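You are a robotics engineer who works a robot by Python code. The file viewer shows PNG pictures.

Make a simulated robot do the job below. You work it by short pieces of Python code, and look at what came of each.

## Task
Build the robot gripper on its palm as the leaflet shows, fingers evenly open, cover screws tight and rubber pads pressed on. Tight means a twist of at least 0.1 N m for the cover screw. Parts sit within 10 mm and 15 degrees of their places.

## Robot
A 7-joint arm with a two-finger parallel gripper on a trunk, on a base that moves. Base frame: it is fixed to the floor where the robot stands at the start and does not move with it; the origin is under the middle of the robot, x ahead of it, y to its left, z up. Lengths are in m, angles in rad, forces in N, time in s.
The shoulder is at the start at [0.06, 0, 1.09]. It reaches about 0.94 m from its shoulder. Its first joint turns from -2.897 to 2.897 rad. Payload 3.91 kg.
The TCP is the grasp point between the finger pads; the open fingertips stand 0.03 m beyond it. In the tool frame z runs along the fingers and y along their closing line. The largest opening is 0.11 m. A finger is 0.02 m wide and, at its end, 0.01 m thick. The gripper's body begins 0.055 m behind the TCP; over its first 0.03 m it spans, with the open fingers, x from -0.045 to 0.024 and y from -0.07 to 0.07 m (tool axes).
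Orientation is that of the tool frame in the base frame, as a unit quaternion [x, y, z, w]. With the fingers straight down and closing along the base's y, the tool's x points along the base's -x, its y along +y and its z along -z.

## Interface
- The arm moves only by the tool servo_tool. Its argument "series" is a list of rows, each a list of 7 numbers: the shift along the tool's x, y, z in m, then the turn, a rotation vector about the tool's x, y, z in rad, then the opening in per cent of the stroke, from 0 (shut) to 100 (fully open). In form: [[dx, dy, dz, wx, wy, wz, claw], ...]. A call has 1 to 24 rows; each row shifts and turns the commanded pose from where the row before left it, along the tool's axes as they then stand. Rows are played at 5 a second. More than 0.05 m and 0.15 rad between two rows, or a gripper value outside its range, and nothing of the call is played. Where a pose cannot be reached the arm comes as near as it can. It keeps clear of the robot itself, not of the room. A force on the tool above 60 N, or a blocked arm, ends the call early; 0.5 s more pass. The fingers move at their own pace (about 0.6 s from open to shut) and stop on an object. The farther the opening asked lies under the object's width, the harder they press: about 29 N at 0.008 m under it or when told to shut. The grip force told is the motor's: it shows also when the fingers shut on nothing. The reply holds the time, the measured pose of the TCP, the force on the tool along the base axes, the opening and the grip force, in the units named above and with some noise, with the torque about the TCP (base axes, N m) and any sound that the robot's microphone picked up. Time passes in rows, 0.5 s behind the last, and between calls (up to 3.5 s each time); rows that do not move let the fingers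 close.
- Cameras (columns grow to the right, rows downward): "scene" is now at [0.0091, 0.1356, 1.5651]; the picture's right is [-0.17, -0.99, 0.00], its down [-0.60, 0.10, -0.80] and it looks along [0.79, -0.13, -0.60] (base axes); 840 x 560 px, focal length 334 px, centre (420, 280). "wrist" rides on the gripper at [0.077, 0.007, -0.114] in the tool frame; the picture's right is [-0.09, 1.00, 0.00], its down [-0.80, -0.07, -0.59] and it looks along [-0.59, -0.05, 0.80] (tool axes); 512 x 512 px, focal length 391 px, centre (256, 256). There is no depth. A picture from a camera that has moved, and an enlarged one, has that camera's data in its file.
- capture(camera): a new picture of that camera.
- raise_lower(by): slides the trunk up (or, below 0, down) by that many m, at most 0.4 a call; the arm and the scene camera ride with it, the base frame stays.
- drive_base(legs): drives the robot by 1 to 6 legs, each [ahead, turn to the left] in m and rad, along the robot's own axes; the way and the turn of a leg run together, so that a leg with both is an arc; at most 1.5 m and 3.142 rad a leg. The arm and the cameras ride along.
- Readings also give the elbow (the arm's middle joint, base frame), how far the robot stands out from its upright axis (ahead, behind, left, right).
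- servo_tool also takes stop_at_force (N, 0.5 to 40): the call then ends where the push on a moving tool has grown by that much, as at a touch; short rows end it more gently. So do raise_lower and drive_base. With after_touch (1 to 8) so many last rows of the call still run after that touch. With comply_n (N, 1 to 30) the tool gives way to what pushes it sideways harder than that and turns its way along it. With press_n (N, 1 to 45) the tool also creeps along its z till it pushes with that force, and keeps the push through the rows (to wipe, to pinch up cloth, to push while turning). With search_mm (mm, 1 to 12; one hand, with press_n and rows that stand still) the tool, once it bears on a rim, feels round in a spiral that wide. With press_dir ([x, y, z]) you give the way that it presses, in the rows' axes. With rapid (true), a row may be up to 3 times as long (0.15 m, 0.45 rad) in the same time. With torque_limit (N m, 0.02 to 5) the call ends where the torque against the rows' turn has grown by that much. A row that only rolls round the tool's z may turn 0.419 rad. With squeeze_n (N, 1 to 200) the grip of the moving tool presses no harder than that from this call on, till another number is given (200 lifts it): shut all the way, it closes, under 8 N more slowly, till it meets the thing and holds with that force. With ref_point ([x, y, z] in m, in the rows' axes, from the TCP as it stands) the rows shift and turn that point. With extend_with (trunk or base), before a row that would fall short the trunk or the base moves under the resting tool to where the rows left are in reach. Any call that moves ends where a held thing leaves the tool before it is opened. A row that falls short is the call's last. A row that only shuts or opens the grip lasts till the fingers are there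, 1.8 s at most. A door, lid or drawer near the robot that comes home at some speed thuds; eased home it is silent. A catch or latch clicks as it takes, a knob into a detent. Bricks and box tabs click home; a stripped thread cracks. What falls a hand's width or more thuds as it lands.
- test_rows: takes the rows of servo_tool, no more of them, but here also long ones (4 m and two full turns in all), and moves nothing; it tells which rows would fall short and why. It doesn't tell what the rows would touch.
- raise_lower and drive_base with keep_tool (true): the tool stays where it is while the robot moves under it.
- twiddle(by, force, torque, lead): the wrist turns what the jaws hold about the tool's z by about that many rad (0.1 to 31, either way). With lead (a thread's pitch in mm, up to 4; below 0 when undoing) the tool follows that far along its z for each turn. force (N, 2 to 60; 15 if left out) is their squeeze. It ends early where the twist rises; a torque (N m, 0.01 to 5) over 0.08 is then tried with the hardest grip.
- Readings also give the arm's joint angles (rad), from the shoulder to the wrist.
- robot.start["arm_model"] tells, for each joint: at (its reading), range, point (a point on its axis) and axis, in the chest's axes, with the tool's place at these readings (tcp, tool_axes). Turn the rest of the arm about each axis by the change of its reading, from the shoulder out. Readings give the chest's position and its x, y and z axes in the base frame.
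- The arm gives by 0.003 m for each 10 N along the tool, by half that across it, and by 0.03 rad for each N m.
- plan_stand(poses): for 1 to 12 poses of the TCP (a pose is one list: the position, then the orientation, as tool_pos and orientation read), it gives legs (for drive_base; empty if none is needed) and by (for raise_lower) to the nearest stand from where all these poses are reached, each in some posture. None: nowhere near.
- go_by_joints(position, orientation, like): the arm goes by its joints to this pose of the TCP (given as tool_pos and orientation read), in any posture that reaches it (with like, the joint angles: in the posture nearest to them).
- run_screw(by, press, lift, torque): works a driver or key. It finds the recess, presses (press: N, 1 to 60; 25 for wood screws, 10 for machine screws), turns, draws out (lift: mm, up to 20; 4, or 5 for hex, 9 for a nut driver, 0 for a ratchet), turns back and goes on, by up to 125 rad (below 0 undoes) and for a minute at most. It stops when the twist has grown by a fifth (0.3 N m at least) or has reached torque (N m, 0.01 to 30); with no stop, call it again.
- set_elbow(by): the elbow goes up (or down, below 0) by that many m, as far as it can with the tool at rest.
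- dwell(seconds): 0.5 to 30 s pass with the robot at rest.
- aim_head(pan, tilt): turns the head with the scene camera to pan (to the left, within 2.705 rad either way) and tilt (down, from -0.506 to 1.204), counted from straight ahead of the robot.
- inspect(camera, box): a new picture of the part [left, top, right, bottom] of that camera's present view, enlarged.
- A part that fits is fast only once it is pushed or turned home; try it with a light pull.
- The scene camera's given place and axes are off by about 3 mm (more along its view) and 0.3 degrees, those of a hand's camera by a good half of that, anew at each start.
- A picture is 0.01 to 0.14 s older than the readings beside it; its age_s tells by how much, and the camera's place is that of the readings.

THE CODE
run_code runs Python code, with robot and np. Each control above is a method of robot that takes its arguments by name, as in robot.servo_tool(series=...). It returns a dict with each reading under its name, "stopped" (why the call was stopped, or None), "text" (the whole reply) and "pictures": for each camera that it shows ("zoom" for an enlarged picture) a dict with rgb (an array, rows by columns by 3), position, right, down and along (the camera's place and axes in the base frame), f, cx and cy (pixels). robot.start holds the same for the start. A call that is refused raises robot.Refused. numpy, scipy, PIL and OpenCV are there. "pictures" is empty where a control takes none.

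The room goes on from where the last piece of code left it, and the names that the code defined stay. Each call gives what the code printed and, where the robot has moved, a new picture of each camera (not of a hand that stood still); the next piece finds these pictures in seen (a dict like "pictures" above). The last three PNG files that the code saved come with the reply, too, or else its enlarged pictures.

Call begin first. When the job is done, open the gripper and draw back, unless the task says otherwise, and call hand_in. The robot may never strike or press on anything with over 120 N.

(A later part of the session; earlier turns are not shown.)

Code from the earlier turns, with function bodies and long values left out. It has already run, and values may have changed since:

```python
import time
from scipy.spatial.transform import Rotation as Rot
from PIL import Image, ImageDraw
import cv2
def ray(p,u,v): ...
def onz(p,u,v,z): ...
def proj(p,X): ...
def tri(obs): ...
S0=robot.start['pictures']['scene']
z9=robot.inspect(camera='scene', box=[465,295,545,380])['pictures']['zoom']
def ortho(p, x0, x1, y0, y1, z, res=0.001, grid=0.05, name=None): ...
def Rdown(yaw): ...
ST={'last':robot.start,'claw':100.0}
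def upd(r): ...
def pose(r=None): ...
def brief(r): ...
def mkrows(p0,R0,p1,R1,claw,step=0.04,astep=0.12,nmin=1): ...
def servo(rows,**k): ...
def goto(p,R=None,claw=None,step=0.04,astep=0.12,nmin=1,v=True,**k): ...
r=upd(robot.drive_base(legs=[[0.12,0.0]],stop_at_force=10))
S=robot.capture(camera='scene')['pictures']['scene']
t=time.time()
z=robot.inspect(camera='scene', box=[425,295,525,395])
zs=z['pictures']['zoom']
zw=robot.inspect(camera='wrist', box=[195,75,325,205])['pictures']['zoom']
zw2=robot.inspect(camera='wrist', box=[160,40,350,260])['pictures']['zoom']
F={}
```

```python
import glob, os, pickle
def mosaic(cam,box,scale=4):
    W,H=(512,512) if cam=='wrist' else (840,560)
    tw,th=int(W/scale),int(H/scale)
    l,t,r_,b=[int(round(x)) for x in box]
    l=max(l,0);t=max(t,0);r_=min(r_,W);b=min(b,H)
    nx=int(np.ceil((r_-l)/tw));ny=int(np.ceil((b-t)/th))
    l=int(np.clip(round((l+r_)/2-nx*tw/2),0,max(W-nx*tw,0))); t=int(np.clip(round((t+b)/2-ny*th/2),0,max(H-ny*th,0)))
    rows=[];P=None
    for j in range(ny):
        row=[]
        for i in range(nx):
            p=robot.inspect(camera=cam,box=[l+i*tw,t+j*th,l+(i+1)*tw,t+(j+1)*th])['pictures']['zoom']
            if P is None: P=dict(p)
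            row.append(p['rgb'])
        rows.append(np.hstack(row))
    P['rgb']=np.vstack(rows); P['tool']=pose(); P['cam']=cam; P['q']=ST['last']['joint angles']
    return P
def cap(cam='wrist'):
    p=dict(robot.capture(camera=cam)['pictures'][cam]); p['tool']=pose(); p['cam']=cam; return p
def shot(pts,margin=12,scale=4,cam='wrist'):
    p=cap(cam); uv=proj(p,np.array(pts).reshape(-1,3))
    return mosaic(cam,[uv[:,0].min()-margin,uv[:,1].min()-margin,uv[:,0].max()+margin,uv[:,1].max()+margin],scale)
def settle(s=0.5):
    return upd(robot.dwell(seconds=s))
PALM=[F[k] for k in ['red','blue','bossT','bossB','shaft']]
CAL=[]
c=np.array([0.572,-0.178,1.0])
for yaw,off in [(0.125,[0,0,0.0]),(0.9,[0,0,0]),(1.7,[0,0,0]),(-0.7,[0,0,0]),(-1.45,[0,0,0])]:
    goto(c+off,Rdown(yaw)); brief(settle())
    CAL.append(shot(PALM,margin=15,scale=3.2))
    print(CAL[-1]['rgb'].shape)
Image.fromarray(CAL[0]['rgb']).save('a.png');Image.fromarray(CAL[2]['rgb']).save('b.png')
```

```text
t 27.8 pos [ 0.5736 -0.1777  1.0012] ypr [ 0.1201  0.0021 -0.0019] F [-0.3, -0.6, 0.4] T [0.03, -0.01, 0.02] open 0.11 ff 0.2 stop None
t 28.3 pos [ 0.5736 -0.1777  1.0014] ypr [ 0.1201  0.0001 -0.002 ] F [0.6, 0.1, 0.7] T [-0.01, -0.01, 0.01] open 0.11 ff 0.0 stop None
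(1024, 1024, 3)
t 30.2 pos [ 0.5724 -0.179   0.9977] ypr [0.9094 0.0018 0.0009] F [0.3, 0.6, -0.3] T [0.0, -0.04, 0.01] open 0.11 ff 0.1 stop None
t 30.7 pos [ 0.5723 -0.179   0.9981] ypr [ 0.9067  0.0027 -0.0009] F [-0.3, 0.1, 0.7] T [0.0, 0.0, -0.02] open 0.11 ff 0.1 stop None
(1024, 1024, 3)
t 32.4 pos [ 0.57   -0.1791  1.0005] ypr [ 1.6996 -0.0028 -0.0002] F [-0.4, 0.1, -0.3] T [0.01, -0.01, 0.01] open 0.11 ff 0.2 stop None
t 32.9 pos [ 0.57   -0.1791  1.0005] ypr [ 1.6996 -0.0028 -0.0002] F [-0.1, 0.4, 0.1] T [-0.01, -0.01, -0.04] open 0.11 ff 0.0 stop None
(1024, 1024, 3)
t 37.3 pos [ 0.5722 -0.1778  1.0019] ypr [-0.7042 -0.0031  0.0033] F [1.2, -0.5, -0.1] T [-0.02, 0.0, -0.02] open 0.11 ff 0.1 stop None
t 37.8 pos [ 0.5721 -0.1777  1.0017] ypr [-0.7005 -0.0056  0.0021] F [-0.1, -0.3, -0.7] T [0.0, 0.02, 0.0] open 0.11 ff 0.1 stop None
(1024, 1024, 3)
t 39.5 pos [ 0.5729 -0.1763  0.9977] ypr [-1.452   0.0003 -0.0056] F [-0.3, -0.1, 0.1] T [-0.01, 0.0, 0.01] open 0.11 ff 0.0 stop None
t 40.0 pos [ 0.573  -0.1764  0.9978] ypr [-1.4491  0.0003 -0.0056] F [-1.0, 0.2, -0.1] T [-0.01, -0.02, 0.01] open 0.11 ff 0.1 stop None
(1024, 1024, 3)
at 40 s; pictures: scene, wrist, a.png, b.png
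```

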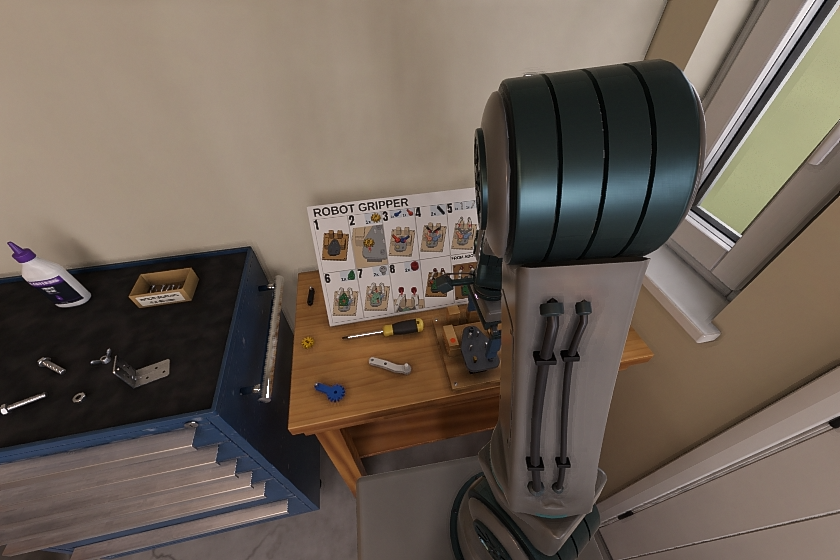

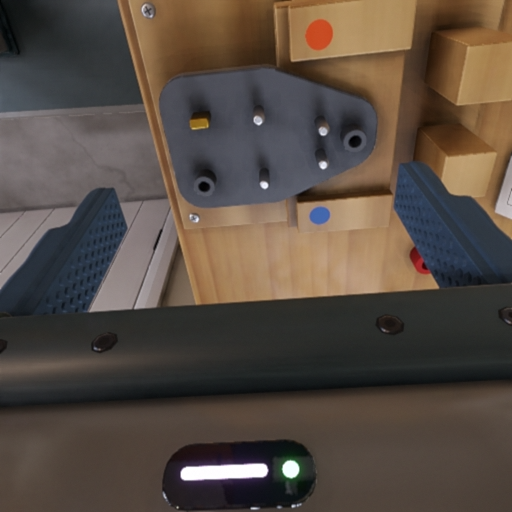

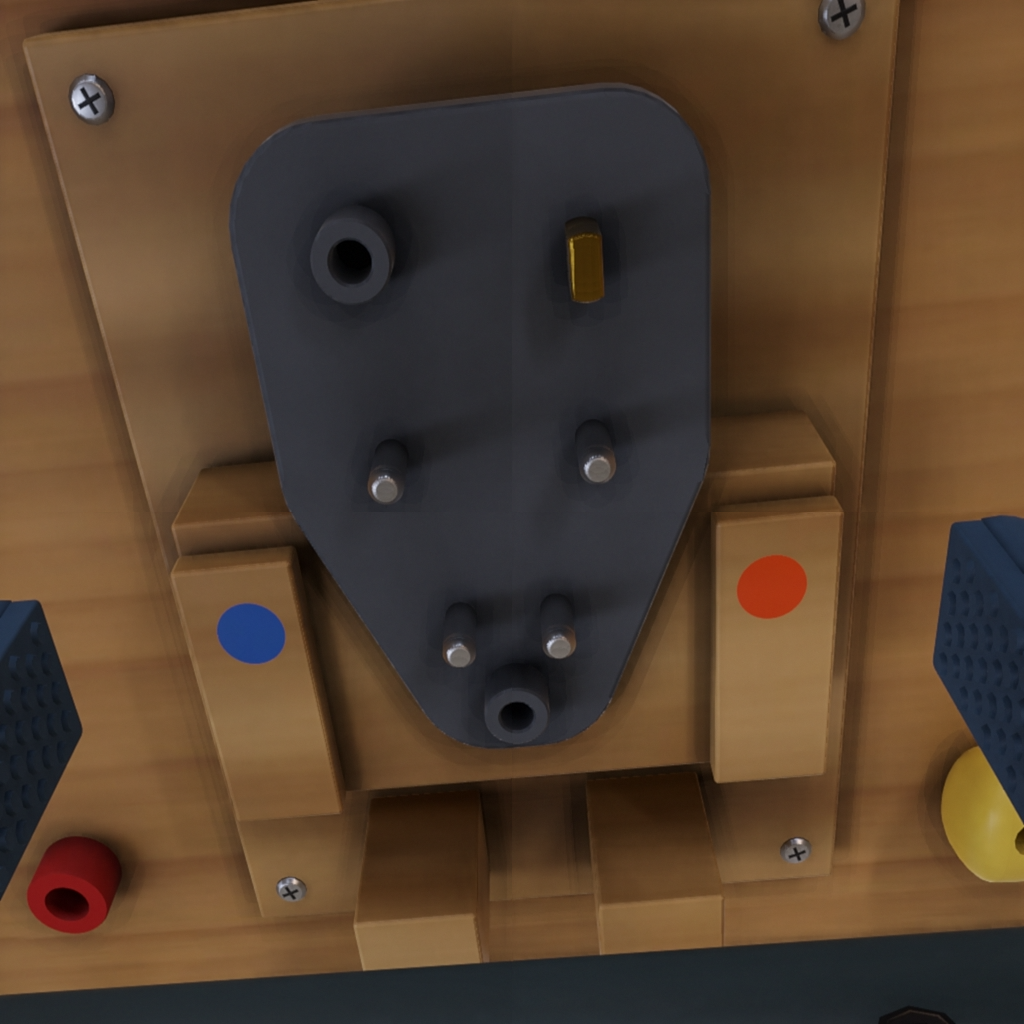

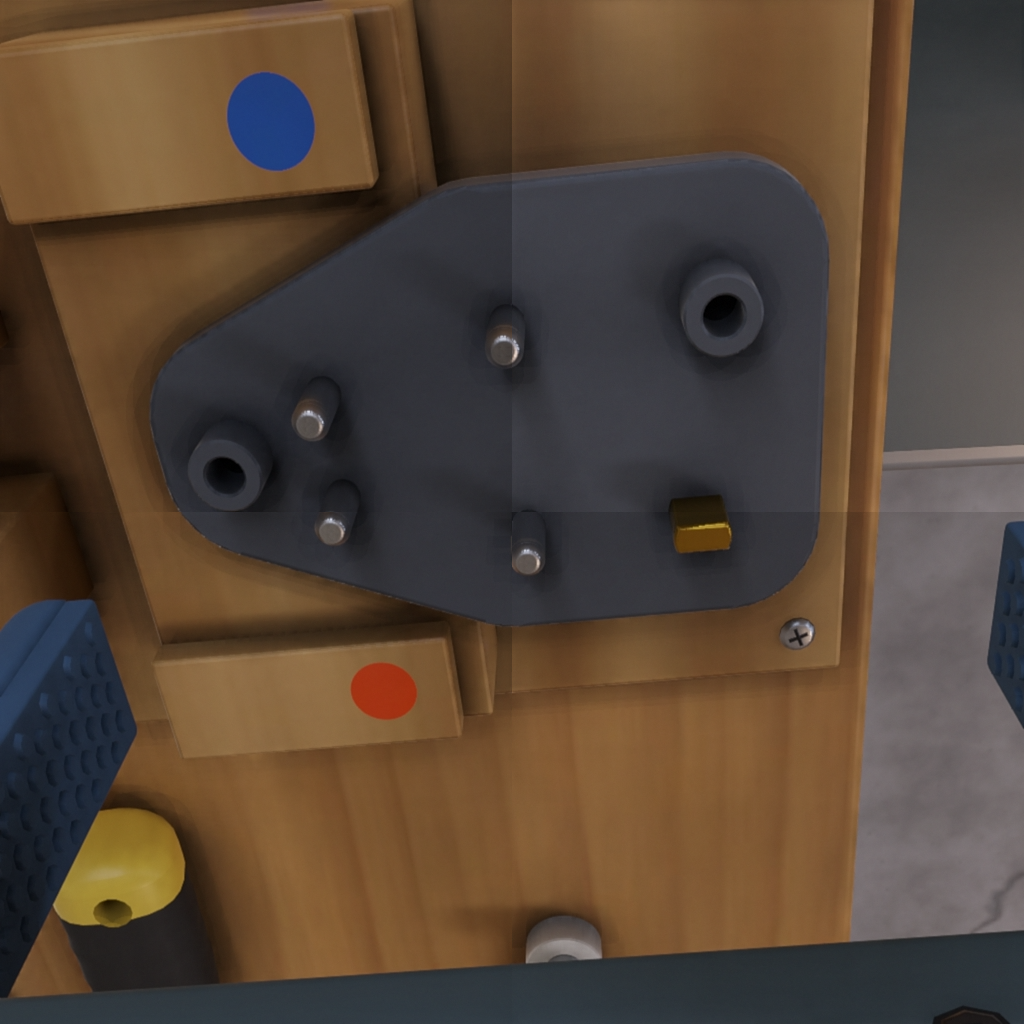

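```python
def Rtilt(yaw,pitch=0,roll=0):
    return Rdown(yaw)*Rot.from_euler('y',pitch)*Rot.from_euler('x',roll)
for R,off in [(Rtilt(-0.7,0.3),[0.02,-0.02,0.02]),(Rtilt(0.125,0),[-0.03,0,0.07]),(Rtilt(0.125,-0.3),[-0.07,0,-0.01]),(Rtilt(0.125,0,0.3),[0,0.02,0.01]),(Rtilt(0.125,0,-0.3),[0,-0.02,0.01]),(Rtilt(0.125),[-0.015,0,-0.02])]:
    goto(c+off,R,v=False); brief(settle())
    CAL.append(shot(PALM,margin=15,scale=3.2))
    print(CAL[-1]['rgb'].shape)
def sheet(ims,cols,size=None):
    ims=[Image.fromarray(i) if isinstance(i,np.ndarray) else i for i in ims]
    if size: ims=[i.resize((size,int(size*i.size[1]/i.size[0]))) for i in ims]
    w=max(i.size[0] for i in ims);h=max(i.size[1] for i in ims)
    rows=int(np.ceil(len(ims)/cols)); S=Image.new('RGB',(w*cols,h*rows))
    for k,i in enumerate(ims): S.paste(i,((k%cols)*w,(k//cols)*h))
    return S
sheet([p['rgb'] for p in CAL],4,384).save('a.png')
```

```text
t 42.3 pos [ 0.5921 -0.1994  1.0221] ypr [-0.6978  0.3036  0.0007] F [-0.2, -0.1, 0.7] T [0.0, 0.0, 0.01] open 0.11 ff 0.1 stop None
(1024, 1024, 3)
t 44.8 pos [ 0.5414 -0.1773  1.0698] ypr [ 0.1161 -0.0059 -0.0023] F [0.6, -0.2, 0.3] T [0.04, 0.02, 0.02] open 0.11 ff 0.0 stop None
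(512, 512, 3)
t 46.0 pos [ 0.519  -0.178   1.0255] ypr [ 0.1245 -0.1684 -0.0005] F [0.3, 0.5, -0.3] T [0.01, 0.01, -0.01] open 0.11 ff 0.1 stop None
(512, 1024, 3)
t 47.6 pos [ 0.5726 -0.1585  1.0089] ypr [ 0.1317 -0.0002 -0.302 ] F [1.4, 0.2, -0.3] T [-0.01, 0.01, -0.03] open 0.11 ff 0.1 stop None
(1024, 1024, 3)
t 49.7 pos [ 0.5716 -0.1977  1.0098] ypr [ 0.1211 -0.0024  0.3055] F [-0.2, -0.2, 0.1] T [0.01, 0.02, 0.02] open 0.11 ff 0.0 stop None
(1024, 1024, 3)
t 51.2 pos [ 0.5571 -0.1771  0.9801] ypr [ 0.1201  0.0081 -0.0015] F [-0.1, 0.0, -0.1] T [-0.01, 0.0, 0.01] open 0.11 ff 0.0 stop None
(1024, 1024, 3)
at 51 s; pictures: scene, wrist, a.png
```

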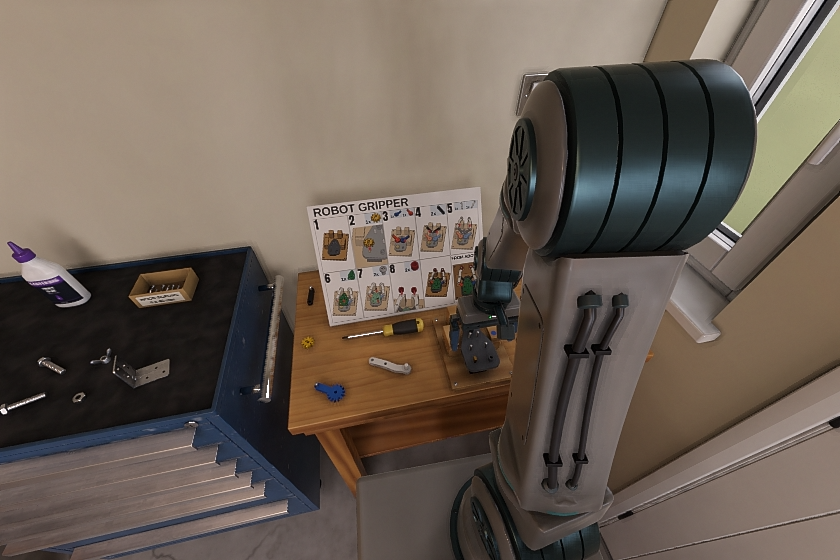

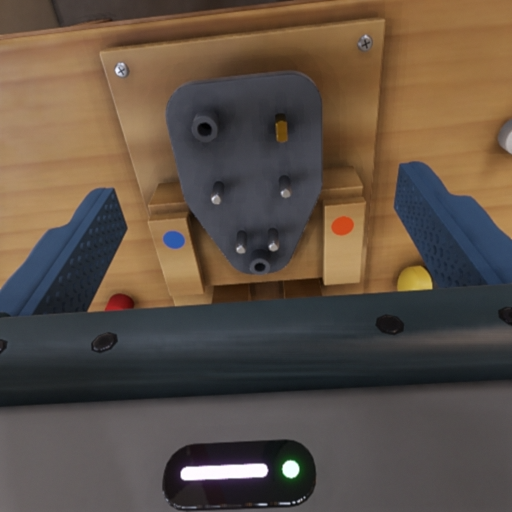

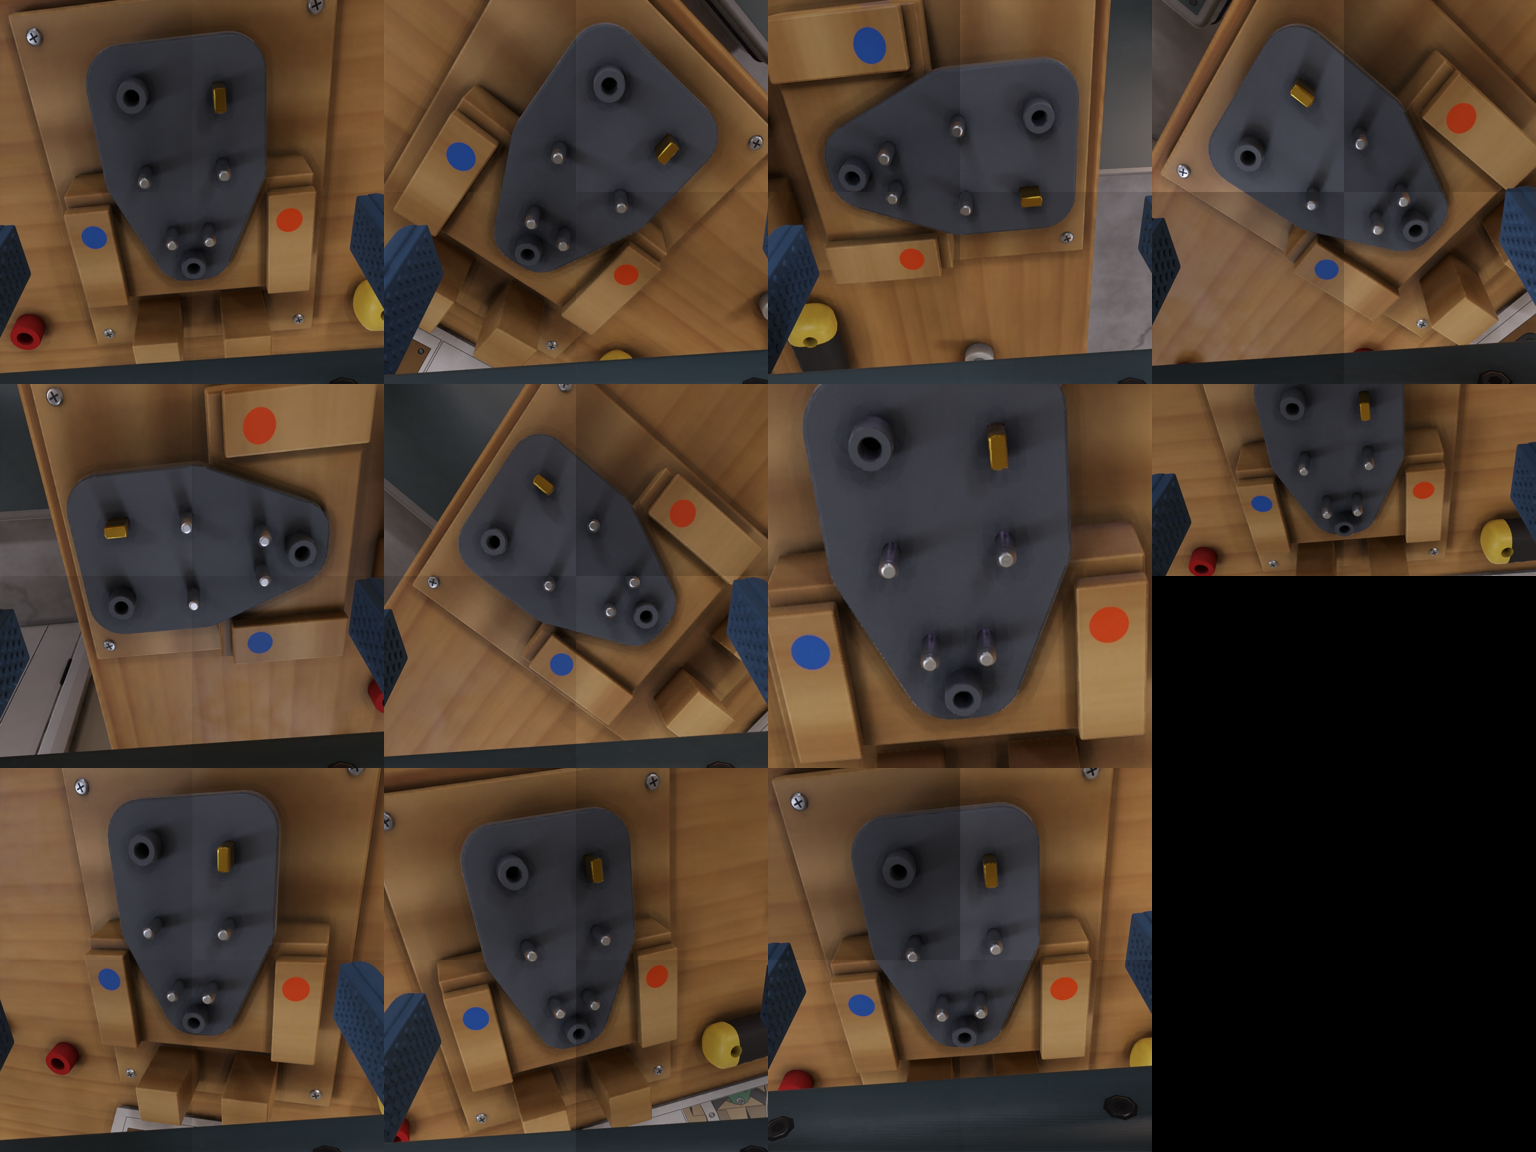

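```python
from scipy.optimize import least_squares
from scipy import ndimage as ndi
def patch(p,X0,half,res):
    n=int(half/res); a=np.arange(-n,n+1)*res
    # rows: -x (up = +x); cols: -y (left = +y)
    X=X0[0]-a[:,None]+0*a[None,:]; Y=X0[1]-a[None,:]+0*a[:,None]
    uv=proj(p,np.stack([X,Y,np.full_like(X,X0[2])],-1)).astype(np.float32)
    return cv2.remap(np.ascontiguousarray(p['rgb']),uv[...,0]-0.5,uv[...,1]-0.5,cv2.INTER_CUBIC,borderMode=cv2.BORDER_REPLICATE),n
def chan(im,mode):
    f=im.astype(np.float32)
    if mode=='gray': return f.mean(-1)
    if mode=='log': return 60*np.log(f.mean(-1)+12)
    s=f.sum(-1)+30
    if mode=='red': return 400*(f[...,0]-f[...,1])/s
    if mode=='blue': return 300*(f[...,2]-f[...,0])/s
    if mode=='green': return 300*(f[...,1]-f[...,0])/s
def fitcircle(p,X0,r,search=0.003,mode='gray',pol=1,res=None,dr=0.15,ret=False,sig=1.5,fixr=False):
    # pol=1: inside higher than outside ; -1: lower; 0: either
    X0=np.array(X0,float); res=res or max(r/30,0.00005)
    im,n=patch(p,X0,r*(1+dr)*1.25+search,res)
    g=chan(im,mode); g=ndi.gaussian_filter(g,sig); gy,gx=np.gradient(g)
    m=np.hypot(gx,gy); k=np.minimum(1,np.percentile(m,92)/(m+1e-6)); gxn,gyn=gx*k,gy*k
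    th=np.linspace(0,2*np.pi,72,endpoint=False);cs,sn=np.cos(th),np.sin(th)
    s=int(search/res); best=(-1e9,)
    for rr in ([r/res] if fixr else np.arange(r*(1-dr)/res,r*(1+dr)/res+0.01,1.0)):
        acc=np.zeros((2*s+1,2*s+1))
        for c_,s_ in zip(cs,sn):
            i=int(round(n+rr*s_));j=int(round(n+rr*c_))
            v=-(gxn[i-s:i+s+1,j-s:j+s+1]*c_+gyn[i-s:i+s+1,j-s:j+s+1]*s_)
            acc+=np.abs(v) if pol==0 else pol*v
        a=np.unravel_index(acc.argmax(),acc.shape)
        if acc[a]>best[0]: best=(acc[a],a[0]-s+n,a[1]-s+n,rr)
    _,ci,cj,rr=best
    for it in range(2):
        t=np.arange(-3,3.01,0.25); I=ci+(rr+t[None])*sn[:,None]; J=cj+(rr+t[None])*cs[:,None]
        v=-(ndi.map_coordinates(gx,[I,J],order=1)*cs[:,None]+ndi.map_coordinates(gy,[I,J],order=1)*sn[:,None]); v=np.abs(v) if pol==0 else pol*v
        a=v.argmax(1); w=np.clip(v.max(1),0,None); ok=(a>0)&(a<len(t)-1)&(w>0.25*np.median(w))
        ii=I[np.arange(72),a][ok];jj=J[np.arange(72),a][ok]
        if ok.sum()<12: break
        o=least_squares(lambda x:np.hypot(ii-x[0],jj-x[1])-(rr if fixr else x[2]),[ci,cj,rr],loss='soft_l1',f_scale=0.5); ci,cj=o.x[:2]; rr=rr if fixr else o.x[2]
    X=X0+np.array([-(ci-n)*res,-(cj-n)*res,0])
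    vis=im.copy()
    for c_,s_ in zip(cs[::3],sn[::3]): cv2.circle(vis,(int(round(cj+rr*c_)),int(round(ci+rr*s_))),0,(0,255,0),-1)
    cv2.drawMarker(vis,(int(round(cj)),int(round(ci))),(0,255,0),cv2.MARKER_CROSS,6)
    return dict(X=X,r=rr*res,uv=proj(p,X),q=ok.mean(),vis=vis)
G={'red':[0.5948,-0.1277,0.912],'blue':[0.6063,-0.2233,0.912],'pinL':[0.5677,-0.1625,0.927],'pinR':[0.5719,-0.197,0.927],'upL':[0.5992,-0.1666,0.927],'upR':[0.6021,-0.1844,0.927],'bossT':[0.6165,-0.1733,0.922],'bossB':[0.5397,-0.202,0.922]}
SPEC={'red':(0.006,'red',1),'blue':(0.006,'blue',1),'pinL':(0.0015,'gray',1),'pinR':(0.0015,'gray',1),'upL':(0.0015,'gray',1),'upR':(0.0015,'gray',1),'bossT':(0.0027,'log',-1),'bossB':(0.0027,'log',-1)}
OBS={};vis=[]
for i,p in enumerate(CAL):
    for n in G:
        r_,m,pol=SPEC[n]; o=fitcircle(p,G[n],r_,0.004,m,pol); OBS[i,n]=o; vis.append(o['vis'])
    print(i,[ '%s %.4f %.4f r%.2f'%(n,*OBS[i,n]['X'][:2],OBS[i,n]['r']*1000) for n in ['red','blue','pinL','bossB']])
sheet(vis,8,130).save('a.png')
```

```text
0 ['red 0.5920 -0.1286 r6.13', 'blue 0.6044 -0.2218 r6.13', 'pinL 0.5650 -0.1627 r1.53', 'bossB 0.5381 -0.2003 r2.91']
1 ['red 0.5946 -0.1334 r6.13', 'blue 0.6070 -0.2268 r6.15', 'pinL 0.5676 -0.1666 r1.37', 'bossB 0.5407 -0.2056 r2.95']
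2 ['red 0.5985 -0.1319 r6.63', 'blue 0.6102 -0.2281 r6.16', 'pinL 0.5701 -0.1595 r1.48', 'bossB 0.5441 -0.2069 r2.91']
3 ['red 0.5945 -0.1244 r6.10', 'blue 0.6070 -0.2172 r6.10', 'pinL 0.5689 -0.1586 r1.66', 'bossB 0.5413 -0.1981 r2.50']
4 ['red 0.5991 -0.1229 r6.16', 'blue 0.6059 -0.2225 r6.30', 'pinL 0.5676 -0.1618 r1.25', 'bossB 0.5363 -0.2019 r2.26']
5 ['red 0.5986 -0.1253 r6.21', 'blue 0.6111 -0.2195 r6.20', 'pinL 0.5717 -0.1592 r1.37', 'bossB 0.5438 -0.1980 r2.93']
6 ['red 0.5943 -0.1279 r6.19', 'blue 0.6068 -0.2226 r6.20', 'pinL 0.5666 -0.1625 r1.29', 'bossB 0.5397 -0.2011 r3.18']
7 ['red 0.5901 -0.1294 r6.11', 'blue 0.6028 -0.2230 r6.12', 'pinL 0.5637 -0.1652 r1.26', 'bossB 0.5360 -0.2015 r2.93']
8 ['red 0.5929 -0.1258 r6.12', 'blue 0.6054 -0.2188 r6.11', 'pinL 0.5670 -0.1599 r1.89', 'bossB 0.5393 -0.1977 r3.13']
9 ['red 0.5948 -0.1312 r6.14', 'blue 0.6074 -0.2247 r6.17', 'pinL 0.5674 -0.1665 r1.25', 'bossB 0.5408 -0.2035 r2.96']
10 ['red 0.5932 -0.1275 r6.11', 'blue 0.6055 -0.2205 r6.13', 'pinL 0.5664 -0.1617 r1.61', 'bossB 0.5394 -0.1992 r2.92']
at 51 s; pictures: a.png
```

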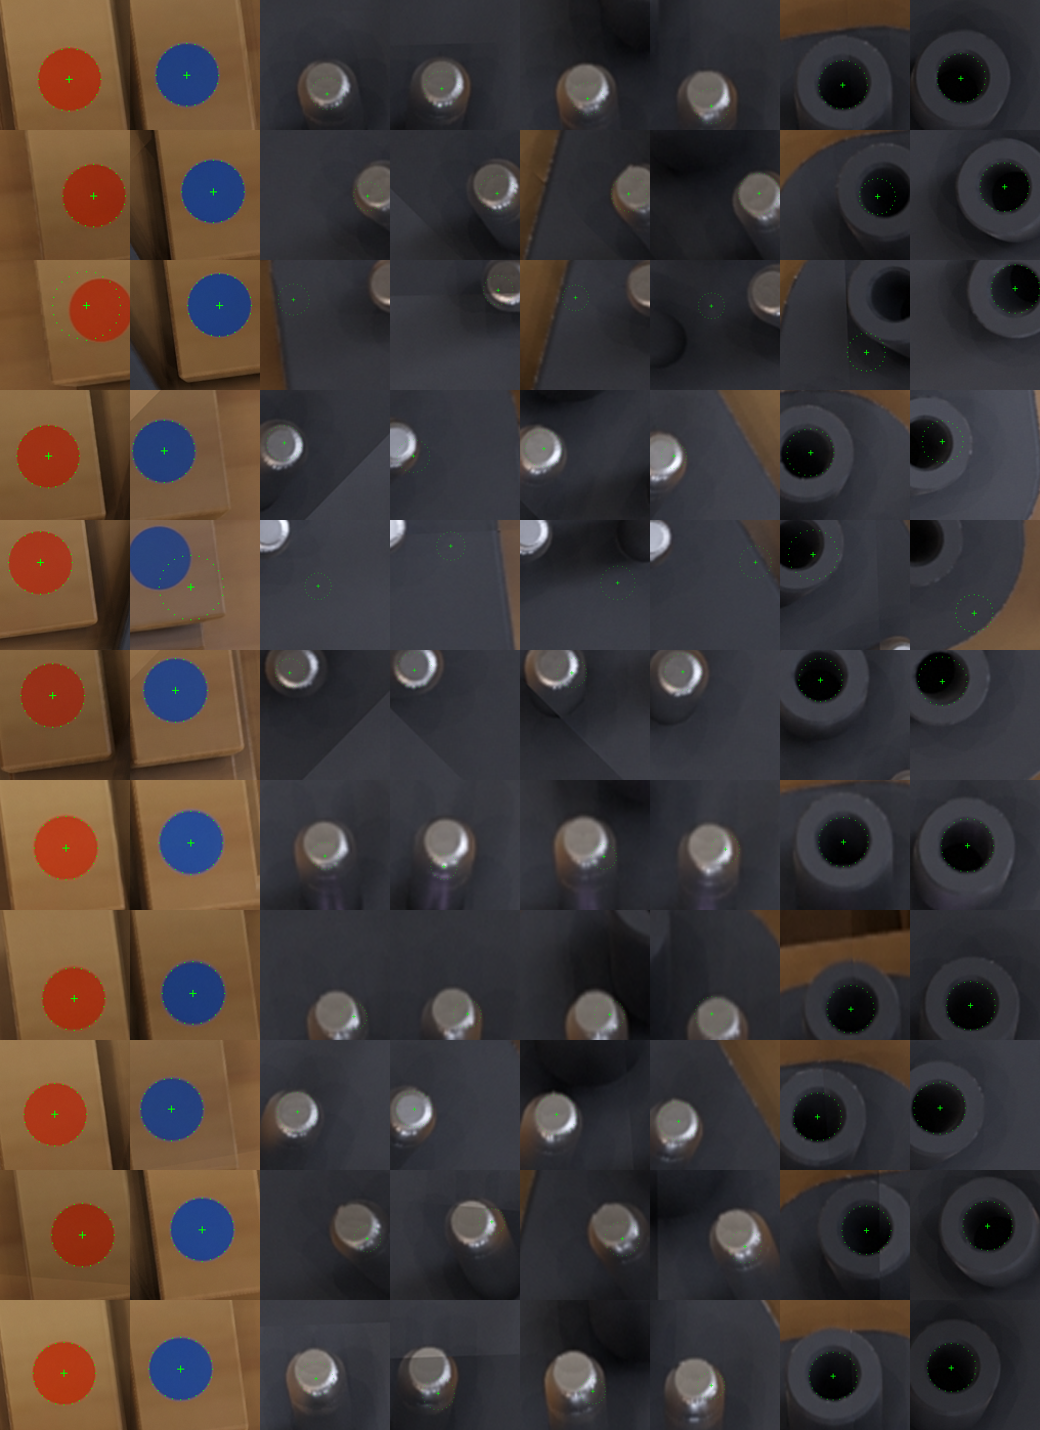

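```python
OBS={}
for i,p in enumerate(CAL):
    for n in ['red','blue','bossT','bossB']:
        r_,m,pol=SPEC[n]; r_=0.0029 if 'boss' in n else 0.0061
        OBS[i,n]=fitcircle(p,np.array(G[n])+[0.002,0,0.004],r_,0.008,m,pol,dr=0.08)
def camRT(p): return np.array(p['position']), np.stack([p['right'],p['down'],p['along']],1)
def corrected(p,d,base=None):
    # d: 3 shift (camera axes), 3 rotvec (camera axes)
    t,R=camRT(base or p); R=Rot.from_matrix(R).as_matrix()
    t2=t+R@d[:3]; R2=R@Rot.from_rotvec(d[3:6]).as_matrix()
    q=dict(p); q.update(position=t2,right=R2[:,0],down=R2[:,1],along=R2[:,2]); return q
def BA(OBS,names,sp=0.001,sr=0.003,spx=0.5):
    N=len(CAL)
    def res(x):
        d=x[:6]; P=x[6:6+3*len(names)].reshape(-1,3); E=x[6+3*len(names):].reshape(N,6); out=[]
        for i,p in enumerate(CAL):
            q=corrected(p,d+E[i])
            for k,n in enumerate(names):
                if (i,n) in OBS: out+=list((proj(q,P[k])-OBS[i,n]['uv'])/spx)
        out+=list((E[:,:3]/sp).ravel())+list((E[:,3:]/sr).ravel())+list(d[:3]/0.003)+list(d[3:]/0.005)
        return np.array(out)
    x0=np.concatenate([np.zeros(6),np.ravel([G[n] for n in names]),np.zeros(6*N)])
    o=least_squares(res,x0,loss='soft_l1',x_scale=0.001)
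    x=o.x; return x[:6],dict(zip(names,x[6:6+3*len(names)].reshape(-1,3))),x[6+3*len(names):].reshape(N,6),o
dm,PP,E,o=BA(OBS,['red','blue','bossT','bossB'])
print(dm);print(PP);print(E*1000);print(np.abs(o.fun[:88]).max(),np.std(o.fun[:88]))
```

```text
[-0.0012  0.0018  0.0012  0.0031  0.0016  0.0036]
{'red': array([ 0.6009, -0.126 ,  0.8997]), 'blue': array([ 0.6138, -0.2248,  0.8995]), 'bossT': array([ 0.6245, -0.1732,  0.9098]), 'bossB': array([ 0.5436, -0.2023,  0.9104])}
[[-0.59    1.1483  0.4976 -0.362   2.517  -0.8682]
 [ 0.3914  0.1447  0.6579 -0.8232  0.4696 -0.145 ]
 [-0.2975 -0.023  -0.1691 -0.3982 -2.2956  0.3897]
 [ 0.3674  0.7389 -0.579   0.2399  0.3806  0.379 ]
 [ 0.0113 -0.5103  0.5573 -0.3263  1.618   2.8579]
 [-0.5679  0.4939  0.1574 -1.5773 -0.8629 -1.6933]
 [ 0.3175 -0.4842 -0.1668  0.3385 -0.3323 -0.3727]
 [ 0.1339  0.4094  0.2804  2.9985  2.8929 -0.4034]
 [ 0.01   -0.0441 -0.5875 -0.4676  0.4279  0.4966]
 [ 0.1944 -0.6854 -0.3798  0.4519 -1.2362  1.6467]
 [-0.2003 -0.7839 -0.086   1.7834 -2.7678 -0.4909]]
74.48109186683973 8.525025005279076
at 51 s; pictures: none, as the robot has not moved
```

```python
G.update(PP)
OBS={};vis=[]
for i,p in enumerate(CAL):
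    q=corrected(p,dm+E[i])
    for n in ['red','blue','bossT','bossB']:
        _,m,pol=SPEC[n]; r_=0.0031 if 'boss' in n else 0.0065
        OBS[i,n]=fitcircle(q,G[n],r_,0.004,m,pol,dr=0.06); vis.append(OBS[i,n]['vis'])
dm,PP,E,o=BA(OBS,['red','blue','bossT','bossB'])
print(dm);print(PP);print(E*1000);print(np.abs(o.fun[:88]).max(),np.std(o.fun[:88]))
print([round(OBS[k]['r']*1000,2) for k in OBS])
G.update(PP)
# pins: triangulate from hand-read pixels
man={'pinL':[(598,467),(527,561)],'pinR':[(385,488),(505,351)],'upL':[(559,645),(331,530)],'upR':[(459,655),(309,425)],'shaft':[(587,268),(703,537)]}
for n,(a,b) in man.items():
    X,e=tri([(corrected(CAL[0],dm+E[0]),*a),(corrected(CAL[2],dm+E[2]),*b)]);print(n,X,e);G[n]=X
for i,p in enumerate(CAL):
    q=corrected(p,dm+E[i])
    for n in ['pinL','pinR','upL','upR']:
        oo=fitcircle(q,G[n],0.0018,0.001,'gray',0,dr=0.15); OBS[i,n]=oo; vis.append(oo['vis'])
sheet(vis,8,130).save('a.png')
```

```text
[-0.0008  0.0018  0.0008  0.0016  0.0002  0.0027]
{'red': array([ 0.6008, -0.1261,  0.9004]), 'blue': array([ 0.6137, -0.2248,  0.9002]), 'bossT': array([ 0.6244, -0.1732,  0.9104]), 'bossB': array([ 0.5436, -0.2022,  0.9107])}
[[-0.4318  1.1035  0.4687 -0.6195  1.6789 -1.0706]
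 [ 0.3403  0.2742  0.683  -0.2897  0.5796 -0.4045]
 [-0.4914  0.1008 -0.0395  0.1729 -1.5256  0.2841]
 [ 0.2706  0.3684 -0.582  -1.3693  0.2626  1.5327]
 [ 0.3718 -0.0048  0.464   0.4589  0.3178 -0.0846]
 [-0.5646  0.3415  0.1878 -1.5206 -1.1734 -1.2452]
 [ 0.46   -0.5852 -0.1221  0.3593 -0.614  -0.1534]
 [ 0.2854  0.1644  0.2156  1.7441  2.0162  0.5138]
 [ 0.1344 -0.12   -0.4977 -0.6727 -1.0137  1.0942]
 [ 0.2349 -0.6725 -0.4248  0.6326 -0.8179  1.4359]
 [-1.1178 -0.7151 -0.2203  1.8873  0.6007 -0.8652]]
0.6913988238885622 0.23005003334553178
[np.float64(6.49), np.float64(6.49), np.float64(3.1), np.float64(3.08), np.float64(6.49), np.float64(6.5), np.float64(3.14), np.float64(3.13), np.float64(6.49), np.float64(6.54), np.float64(3.15), np.float64(3.12), np.float64(6.5), np.float64(6.49), np.float64(3.11), np.float64(3.38), np.float64(6.51), np.float64(6.49), np.float64(3.11), np.float64(3.39), np.float64(6.5), np.float64(6.5), np.float64(3.11), np.float64(3.35), np.float64(6.47), np.float64(6.47), np.float64(3.09), np.float64(3.3), np.float64(6.45), np.float64(6.45), np.float64(3.01), np.float64(3.09), np.float64(6.49), np.float64(6.49), np.float64(3.08), np.float64(3.4), np.float64(6.48), np.float64(6.49), np.float64(3.12), np.float64(3.12), np.float64(6.48), np.float64(6.48), np.float64(3.08), np.float64(3.09)]
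pinL [ 0.573  -0.1621  0.9154] [np.float64(0.00014675736068620472), np.float64(0.00014675736068613083)]
pinR [ 0.5774 -0.1973  0.9161] [np.float64(9.144296504946642e-05), np.float64(9.144296504943687e-05)]
upL [ 0.6063 -0.1664  0.9152] [np.float64(0.00014758997786770074), np.float64(0.00014758997786765173)]
upR [ 0.6086 -0.1845  0.9158] [np.float64(0.0001207957504129137), np.float64(0.000120795750412968)]
shaft [ 0.543  -0.1661  0.9122] [np.float64(2.6880217886948124e-06), np.float64(2.6880217887560186e-06)]
at 51 s; pictures: a.png
```

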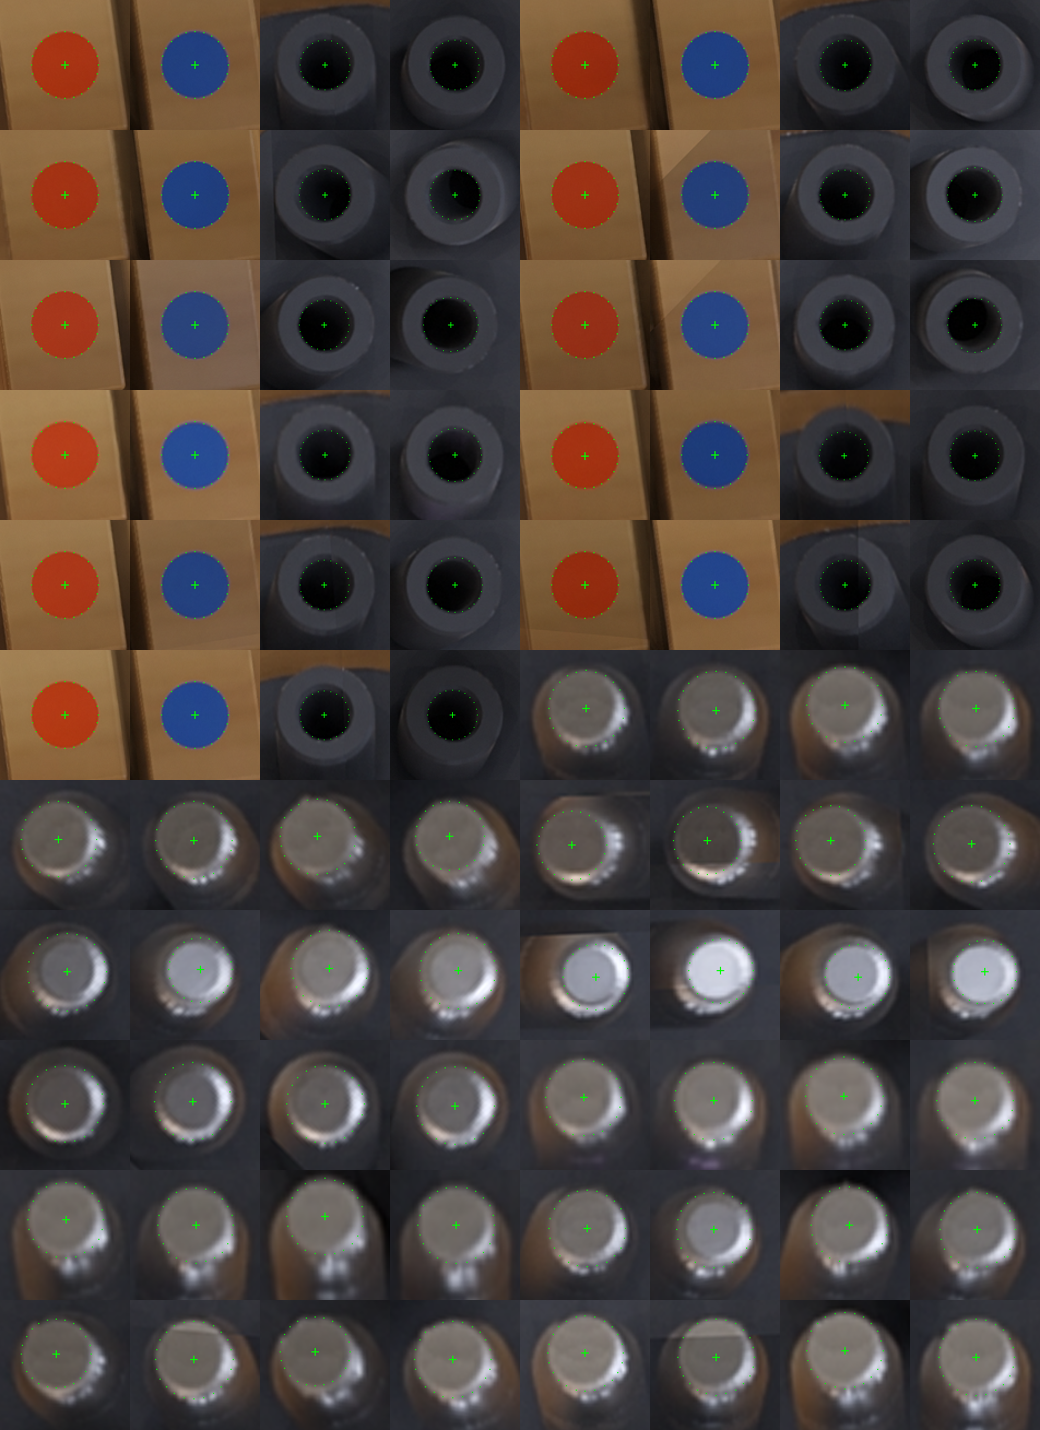

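```python
man={'sNR':[(0,90,100),(3,83,457)],'sNL':[(0,843,13),(2,798,637)],'sFR':[(0,290,891),(3,717,865)],'sFL':[(0,796,853),(1,447,922)]}
vis=[]
for n,l in man.items():
    X,e=tri([(corrected(CAL[i],dm+E[i]),u,v) for i,u,v in l]);print(n,X,e);G[n]=X
def inside(p,X,m=15):
    u,v=proj(p,X); h,w=p['rgb'].shape[:2]; return m<u<w-m and m<v<h-m
for i,p in enumerate(CAL):
    q=corrected(p,dm+E[i])
    for n in man:
        if inside(q,G[n],22):
            oo=fitcircle(q,G[n]-[0,0,0.001],0.0037,0.0012,'blue',1,dr=0.1); vis.append(oo['vis']); print(i,n,oo['X'],round(oo['r']*1000,2),round(oo['q'],2))
sheet(vis,8,130).save('a.png')
names=['red','blue','bossT','bossB','pinL','pinR','upL','upR']
dm,PP,E,o=BA(OBS,names)
print(dm);print(E*1000);print(np.abs(o.fun[:176]).max(),np.std(o.fun[:176]))
G.update(PP)
JO=(G['pinL']+G['pinR'])/2; JO[2]=0
d=G['red']-G['blue']; JY=np.arctan2(-d[0],d[1]); print(JO,JY)
RJ=Rot.from_euler('z',JY)
def toJ(X): return RJ.inv().apply(np.array(X)-JO)
def frJ(x): return RJ.apply(np.array(x,float))+JO
for n in G: print(n,toJ(G[n])*1000)
```

```text
sNR [ 0.5288 -0.2523  0.8617] [np.float64(0.00016442646717621288), np.float64(0.00016442646717627487)]
sNL [ 0.5118 -0.1219  0.8637] [np.float64(7.471026629377465e-05), np.float64(7.47102662938552e-05)]
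sFR [ 0.7062 -0.2277  0.8661] [np.float64(4.0354581959743e-05), np.float64(4.035458195983956e-05)]
sFL [ 0.6925 -0.0979  0.8622] [np.float64(0.0002681940972705293), np.float64(0.00026819409727043707)]
0 sNR [ 0.529  -0.2523  0.8607] 3.81 0.92
0 sFR [ 0.7068 -0.2276  0.8651] 3.9 0.96
0 sFL [ 0.693  -0.0975  0.8612] 3.98 0.96
1 sNL [ 0.5118 -0.1218  0.8627] 3.82 1.0
1 sFL [ 0.6928 -0.0974  0.8612] 4.02 0.97
2 sNL [ 0.5118 -0.122   0.8627] 3.86 1.0
3 sNR [ 0.5289 -0.2525  0.8607] 3.81 0.97
3 sFR [ 0.7072 -0.2272  0.8651] 3.93 0.99
4 sNR [ 0.5287 -0.2527  0.8607] 3.88 0.99
4 sNL [ 0.5121 -0.1215  0.8627] 3.75 0.96
5 sNR [ 0.5286 -0.2522  0.8607] 3.82 1.0
5 sFR [ 0.705  -0.2268  0.8651] 3.32 0.57
7 sFR [ 0.7058 -0.2277  0.8651] 4.01 0.85
7 sFL [ 0.693  -0.0976  0.8612] 3.99 0.89
8 sNR [ 0.5289 -0.2525  0.8607] 3.83 0.86
8 sFR [ 0.7066 -0.2273  0.8651] 3.96 0.94
8 sFL [ 0.693  -0.0981  0.8612] 3.95 0.92
9 sNL [ 0.5118 -0.1218  0.8627] 3.85 1.0
9 sFR [ 0.7066 -0.2283  0.8651] 3.92 0.99
9 sFL [ 0.6928 -0.0975  0.8612] 3.99 0.93
10 sNR [ 0.529  -0.2524  0.8607] 3.81 0.86
10 sFR [ 0.7052 -0.2282  0.8651] 3.55 0.54
10 sFL [ 0.6913 -0.099   0.8612] 4.02 0.68
[-0.0008  0.0014  0.0013  0.0009  0.0007  0.0007]
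[[-0.126   1.4715  0.4578  0.6692  0.5963 -1.0498]
 [ 0.405   0.4061  0.7134  0.0835  0.4562 -0.6619]
 [-0.122  -0.1124  0.1166 -0.3477 -2.8322 -1.2255]
 [ 0.0747  0.5861 -0.4605 -0.589   1.0237  2.5082]
 [ 0.5204 -0.655   0.4068 -2.1893 -0.3659  0.6668]
 [-0.7224  0.5077  0.094  -1.29   -0.5421 -1.2819]
 [ 0.2738 -0.399  -0.0522  0.9162 -0.0731 -0.1491]
 [ 0.3478  0.1799  0.0955  1.7022  1.8009  0.6676]
 [-0.2187  0.0654 -0.5619 -0.2851  0.4381  1.7183]
 [ 0.1443 -0.8664 -0.3199  0.0741 -0.5392  0.4957]
 [-0.9498 -0.7126 -0.2937  1.4792 -0.1667 -0.9144]]
2.9054407441772128 0.6547516862897171
[ 0.5753 -0.1797  0.    ] 0.13206695150330197
red [ 32.1748  49.793  900.2038]
blue [ 32.1748 -49.6712 900.1589]
pinL [  0.0087  17.6534 916.4374]
pinR [ -0.0087 -17.6534 916.3902]
upL [ 32.2116   9.0965 916.5633]
upR [ 32.2792  -9.0723 916.3572]
bossT [ 49.4721   0.0472 910.2408]
bossB [-34.2203 -18.2054 910.4667]
shaft [-30.2492  17.6832 912.2445]
sNR [-55.6155 -65.8845 861.6523]
sNL [-55.3638  65.654  863.7016]
sFR [123.4434 -64.8562 866.0973]
sFL [126.9197  65.6284 862.2058]
at 51 s; pictures: a.png
```

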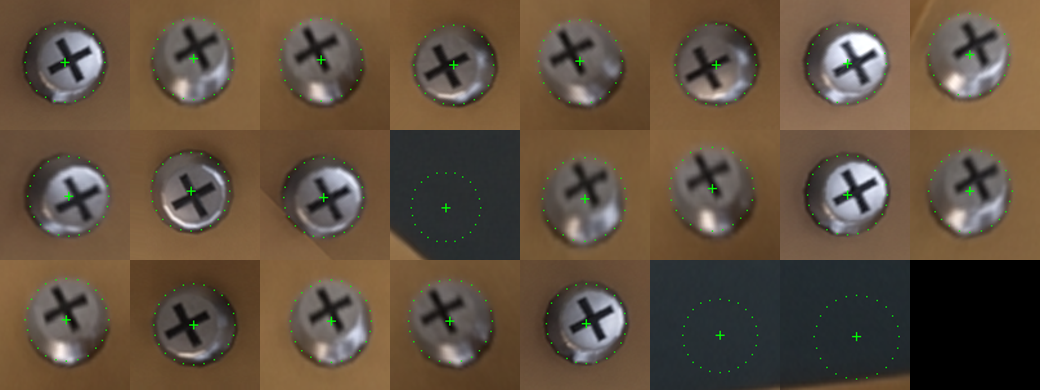

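```python
DM=dm.copy()
def cshot(pts,margin=12,scale=4):
    p=corrected(cap('wrist'),DM); uv=proj(p,np.array(pts).reshape(-1,3))
    m=mosaic('wrist',[uv[:,0].min()-margin,uv[:,1].min()-margin,uv[:,0].max()+margin,uv[:,1].max()+margin],scale)
    return corrected(m,DM)
def servo(rows,**k):
    r=None
    for i in range(0,len(rows),24):
        r=upd(robot.servo_tool(series=rows[i:i+24],**k))
        extra=[l for l in r['text'].split('\n') if l.split(':')[0] not in ('time','tool_pos','orientation','wrist_force','wrist_torque','opening','finger_force','joint angles','elbow','trunk travel left (down, up)','robot x, y, heading','stands out','chest position','chest axes','head pan, tilt',"joints allow a turn about the tool's z of")]
        if extra: print('   >>',extra)
        if r['stopped']: break
    ST['claw']=rows[-1][6]
    return r
def rough(x,y,zfrom=0.863,zto=0.854):
    o=np.array(S0['position']);d=np.array([x,y,zfrom])-o; return o+d*(zto-o[2])/d[2]
PART={'yel':rough(0.65,0.216),'blu':rough(0.52,0.15),'wL':rough(0.57,0.015),'kL':rough(0.8,0.23),'drv':rough(0.672,0.03),'pad1':rough(0.705,-0.288),'pad2':rough(0.617,-0.395),'wR':rough(0.72,-0.38),'scr':rough(0.725,-0.475),'red':rough(0.615,-0.487),'kR':rough(0.835,-0.46),'cov':rough(0.875,-0.335)}
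print(PART)
def ring(c,h): return [np.array(c)+[a,b,0] for a in(-h,h) for b in (-h,h)]
V={}
goto([0.57,-0.05,1.0],Rdown(JY))
for n,h in [('wL',0.045),('blu',0.035),('yel',0.015)]:
    V[n]=[]
    for yaw in (JY,JY+1.0):
        goto(PART[n]*[1,1,0]+[0,0,0.94],Rdown(yaw),v=False); brief(settle())
        V[n].append(cshot(ring(PART[n],h),margin=0,scale=4))
for n,h in [('wL',0.06),('blu',0.05),('yel',0.025)]:
    c=PART[n]
    sheet([ortho(p,c[0]-h,c[0]+h,c[1]-h,c[1]+h,0.857,res=h/350,grid=0.01) for p in V[n]],2).save(n+'.png')
```

```text
{'yel': array([0.6582, 0.217 , 0.854 ]), 'blu': array([0.5265, 0.1502, 0.854 ]), 'wL': array([0.5772, 0.0135, 0.854 ]), 'kL': array([0.8101, 0.2312, 0.854 ]), 'drv': array([0.6805, 0.0286, 0.854 ]), 'pad1': array([ 0.7139, -0.2934,  0.854 ]), 'pad2': array([ 0.6248, -0.4018,  0.854 ]), 'wR': array([ 0.7291, -0.3866,  0.854 ]), 'scr': array([ 0.7342, -0.4828,  0.854 ]), 'red': array([ 0.6228, -0.495 ,  0.854 ]), 'kR': array([ 0.8456, -0.4676,  0.854 ]), 'cov': array([ 0.8861, -0.341 ,  0.854 ])}
t 52.4 pos [ 0.5709 -0.0481  1.0007] ypr [ 0.1381 -0.0039 -0.0023] F [0.8, 0.6, 0.3] T [-0.01, 0.0, 0.0] open 0.11 ff 0.0 stop None
t 53.9 pos [0.5758 0.0135 0.9403] ypr [0.1261 0.     0.    ] F [-0.7, -0.3, 0.5] T [0.04, -0.01, 0.0] open 0.11 ff 0.2 stop None
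t 56.5 pos [0.5791 0.0134 0.9393] ypr [ 1.1344 -0.0017 -0.0011] F [1.2, -0.6, 0.2] T [0.02, -0.01, 0.0] open 0.11 ff 0.1 stop None
t 59.3 pos [0.5243 0.1482 0.9402] ypr [0.1341 0.0016 0.0061] F [-0.3, -0.4, 0.7] T [0.01, -0.01, -0.04] open 0.11 ff 0.0 stop None
t 61.9 pos [0.5274 0.1505 0.9402] ypr [ 1.1272  0.0028 -0.0006] F [0.2, 0.0, -0.3] T [0.01, 0.0, 0.01] open 0.11 ff 0.1 stop None
t 64.6 pos [0.6577 0.2188 0.9406] ypr [ 0.1401 -0.0036 -0.0063] F [0.3, 0.0, -0.1] T [-0.01, 0.0, 0.0] open 0.11 ff 0.0 stop None
t 67.4 pos [0.6586 0.2152 0.9392] ypr [ 1.1316 -0.0005  0.0044] F [-0.1, 0.5, -0.7] T [0.03, 0.01, -0.01] open 0.11 ff 0.0 stop None
at 67 s; pictures: scene, wrist, wL.png, blu.png, yel.png
```

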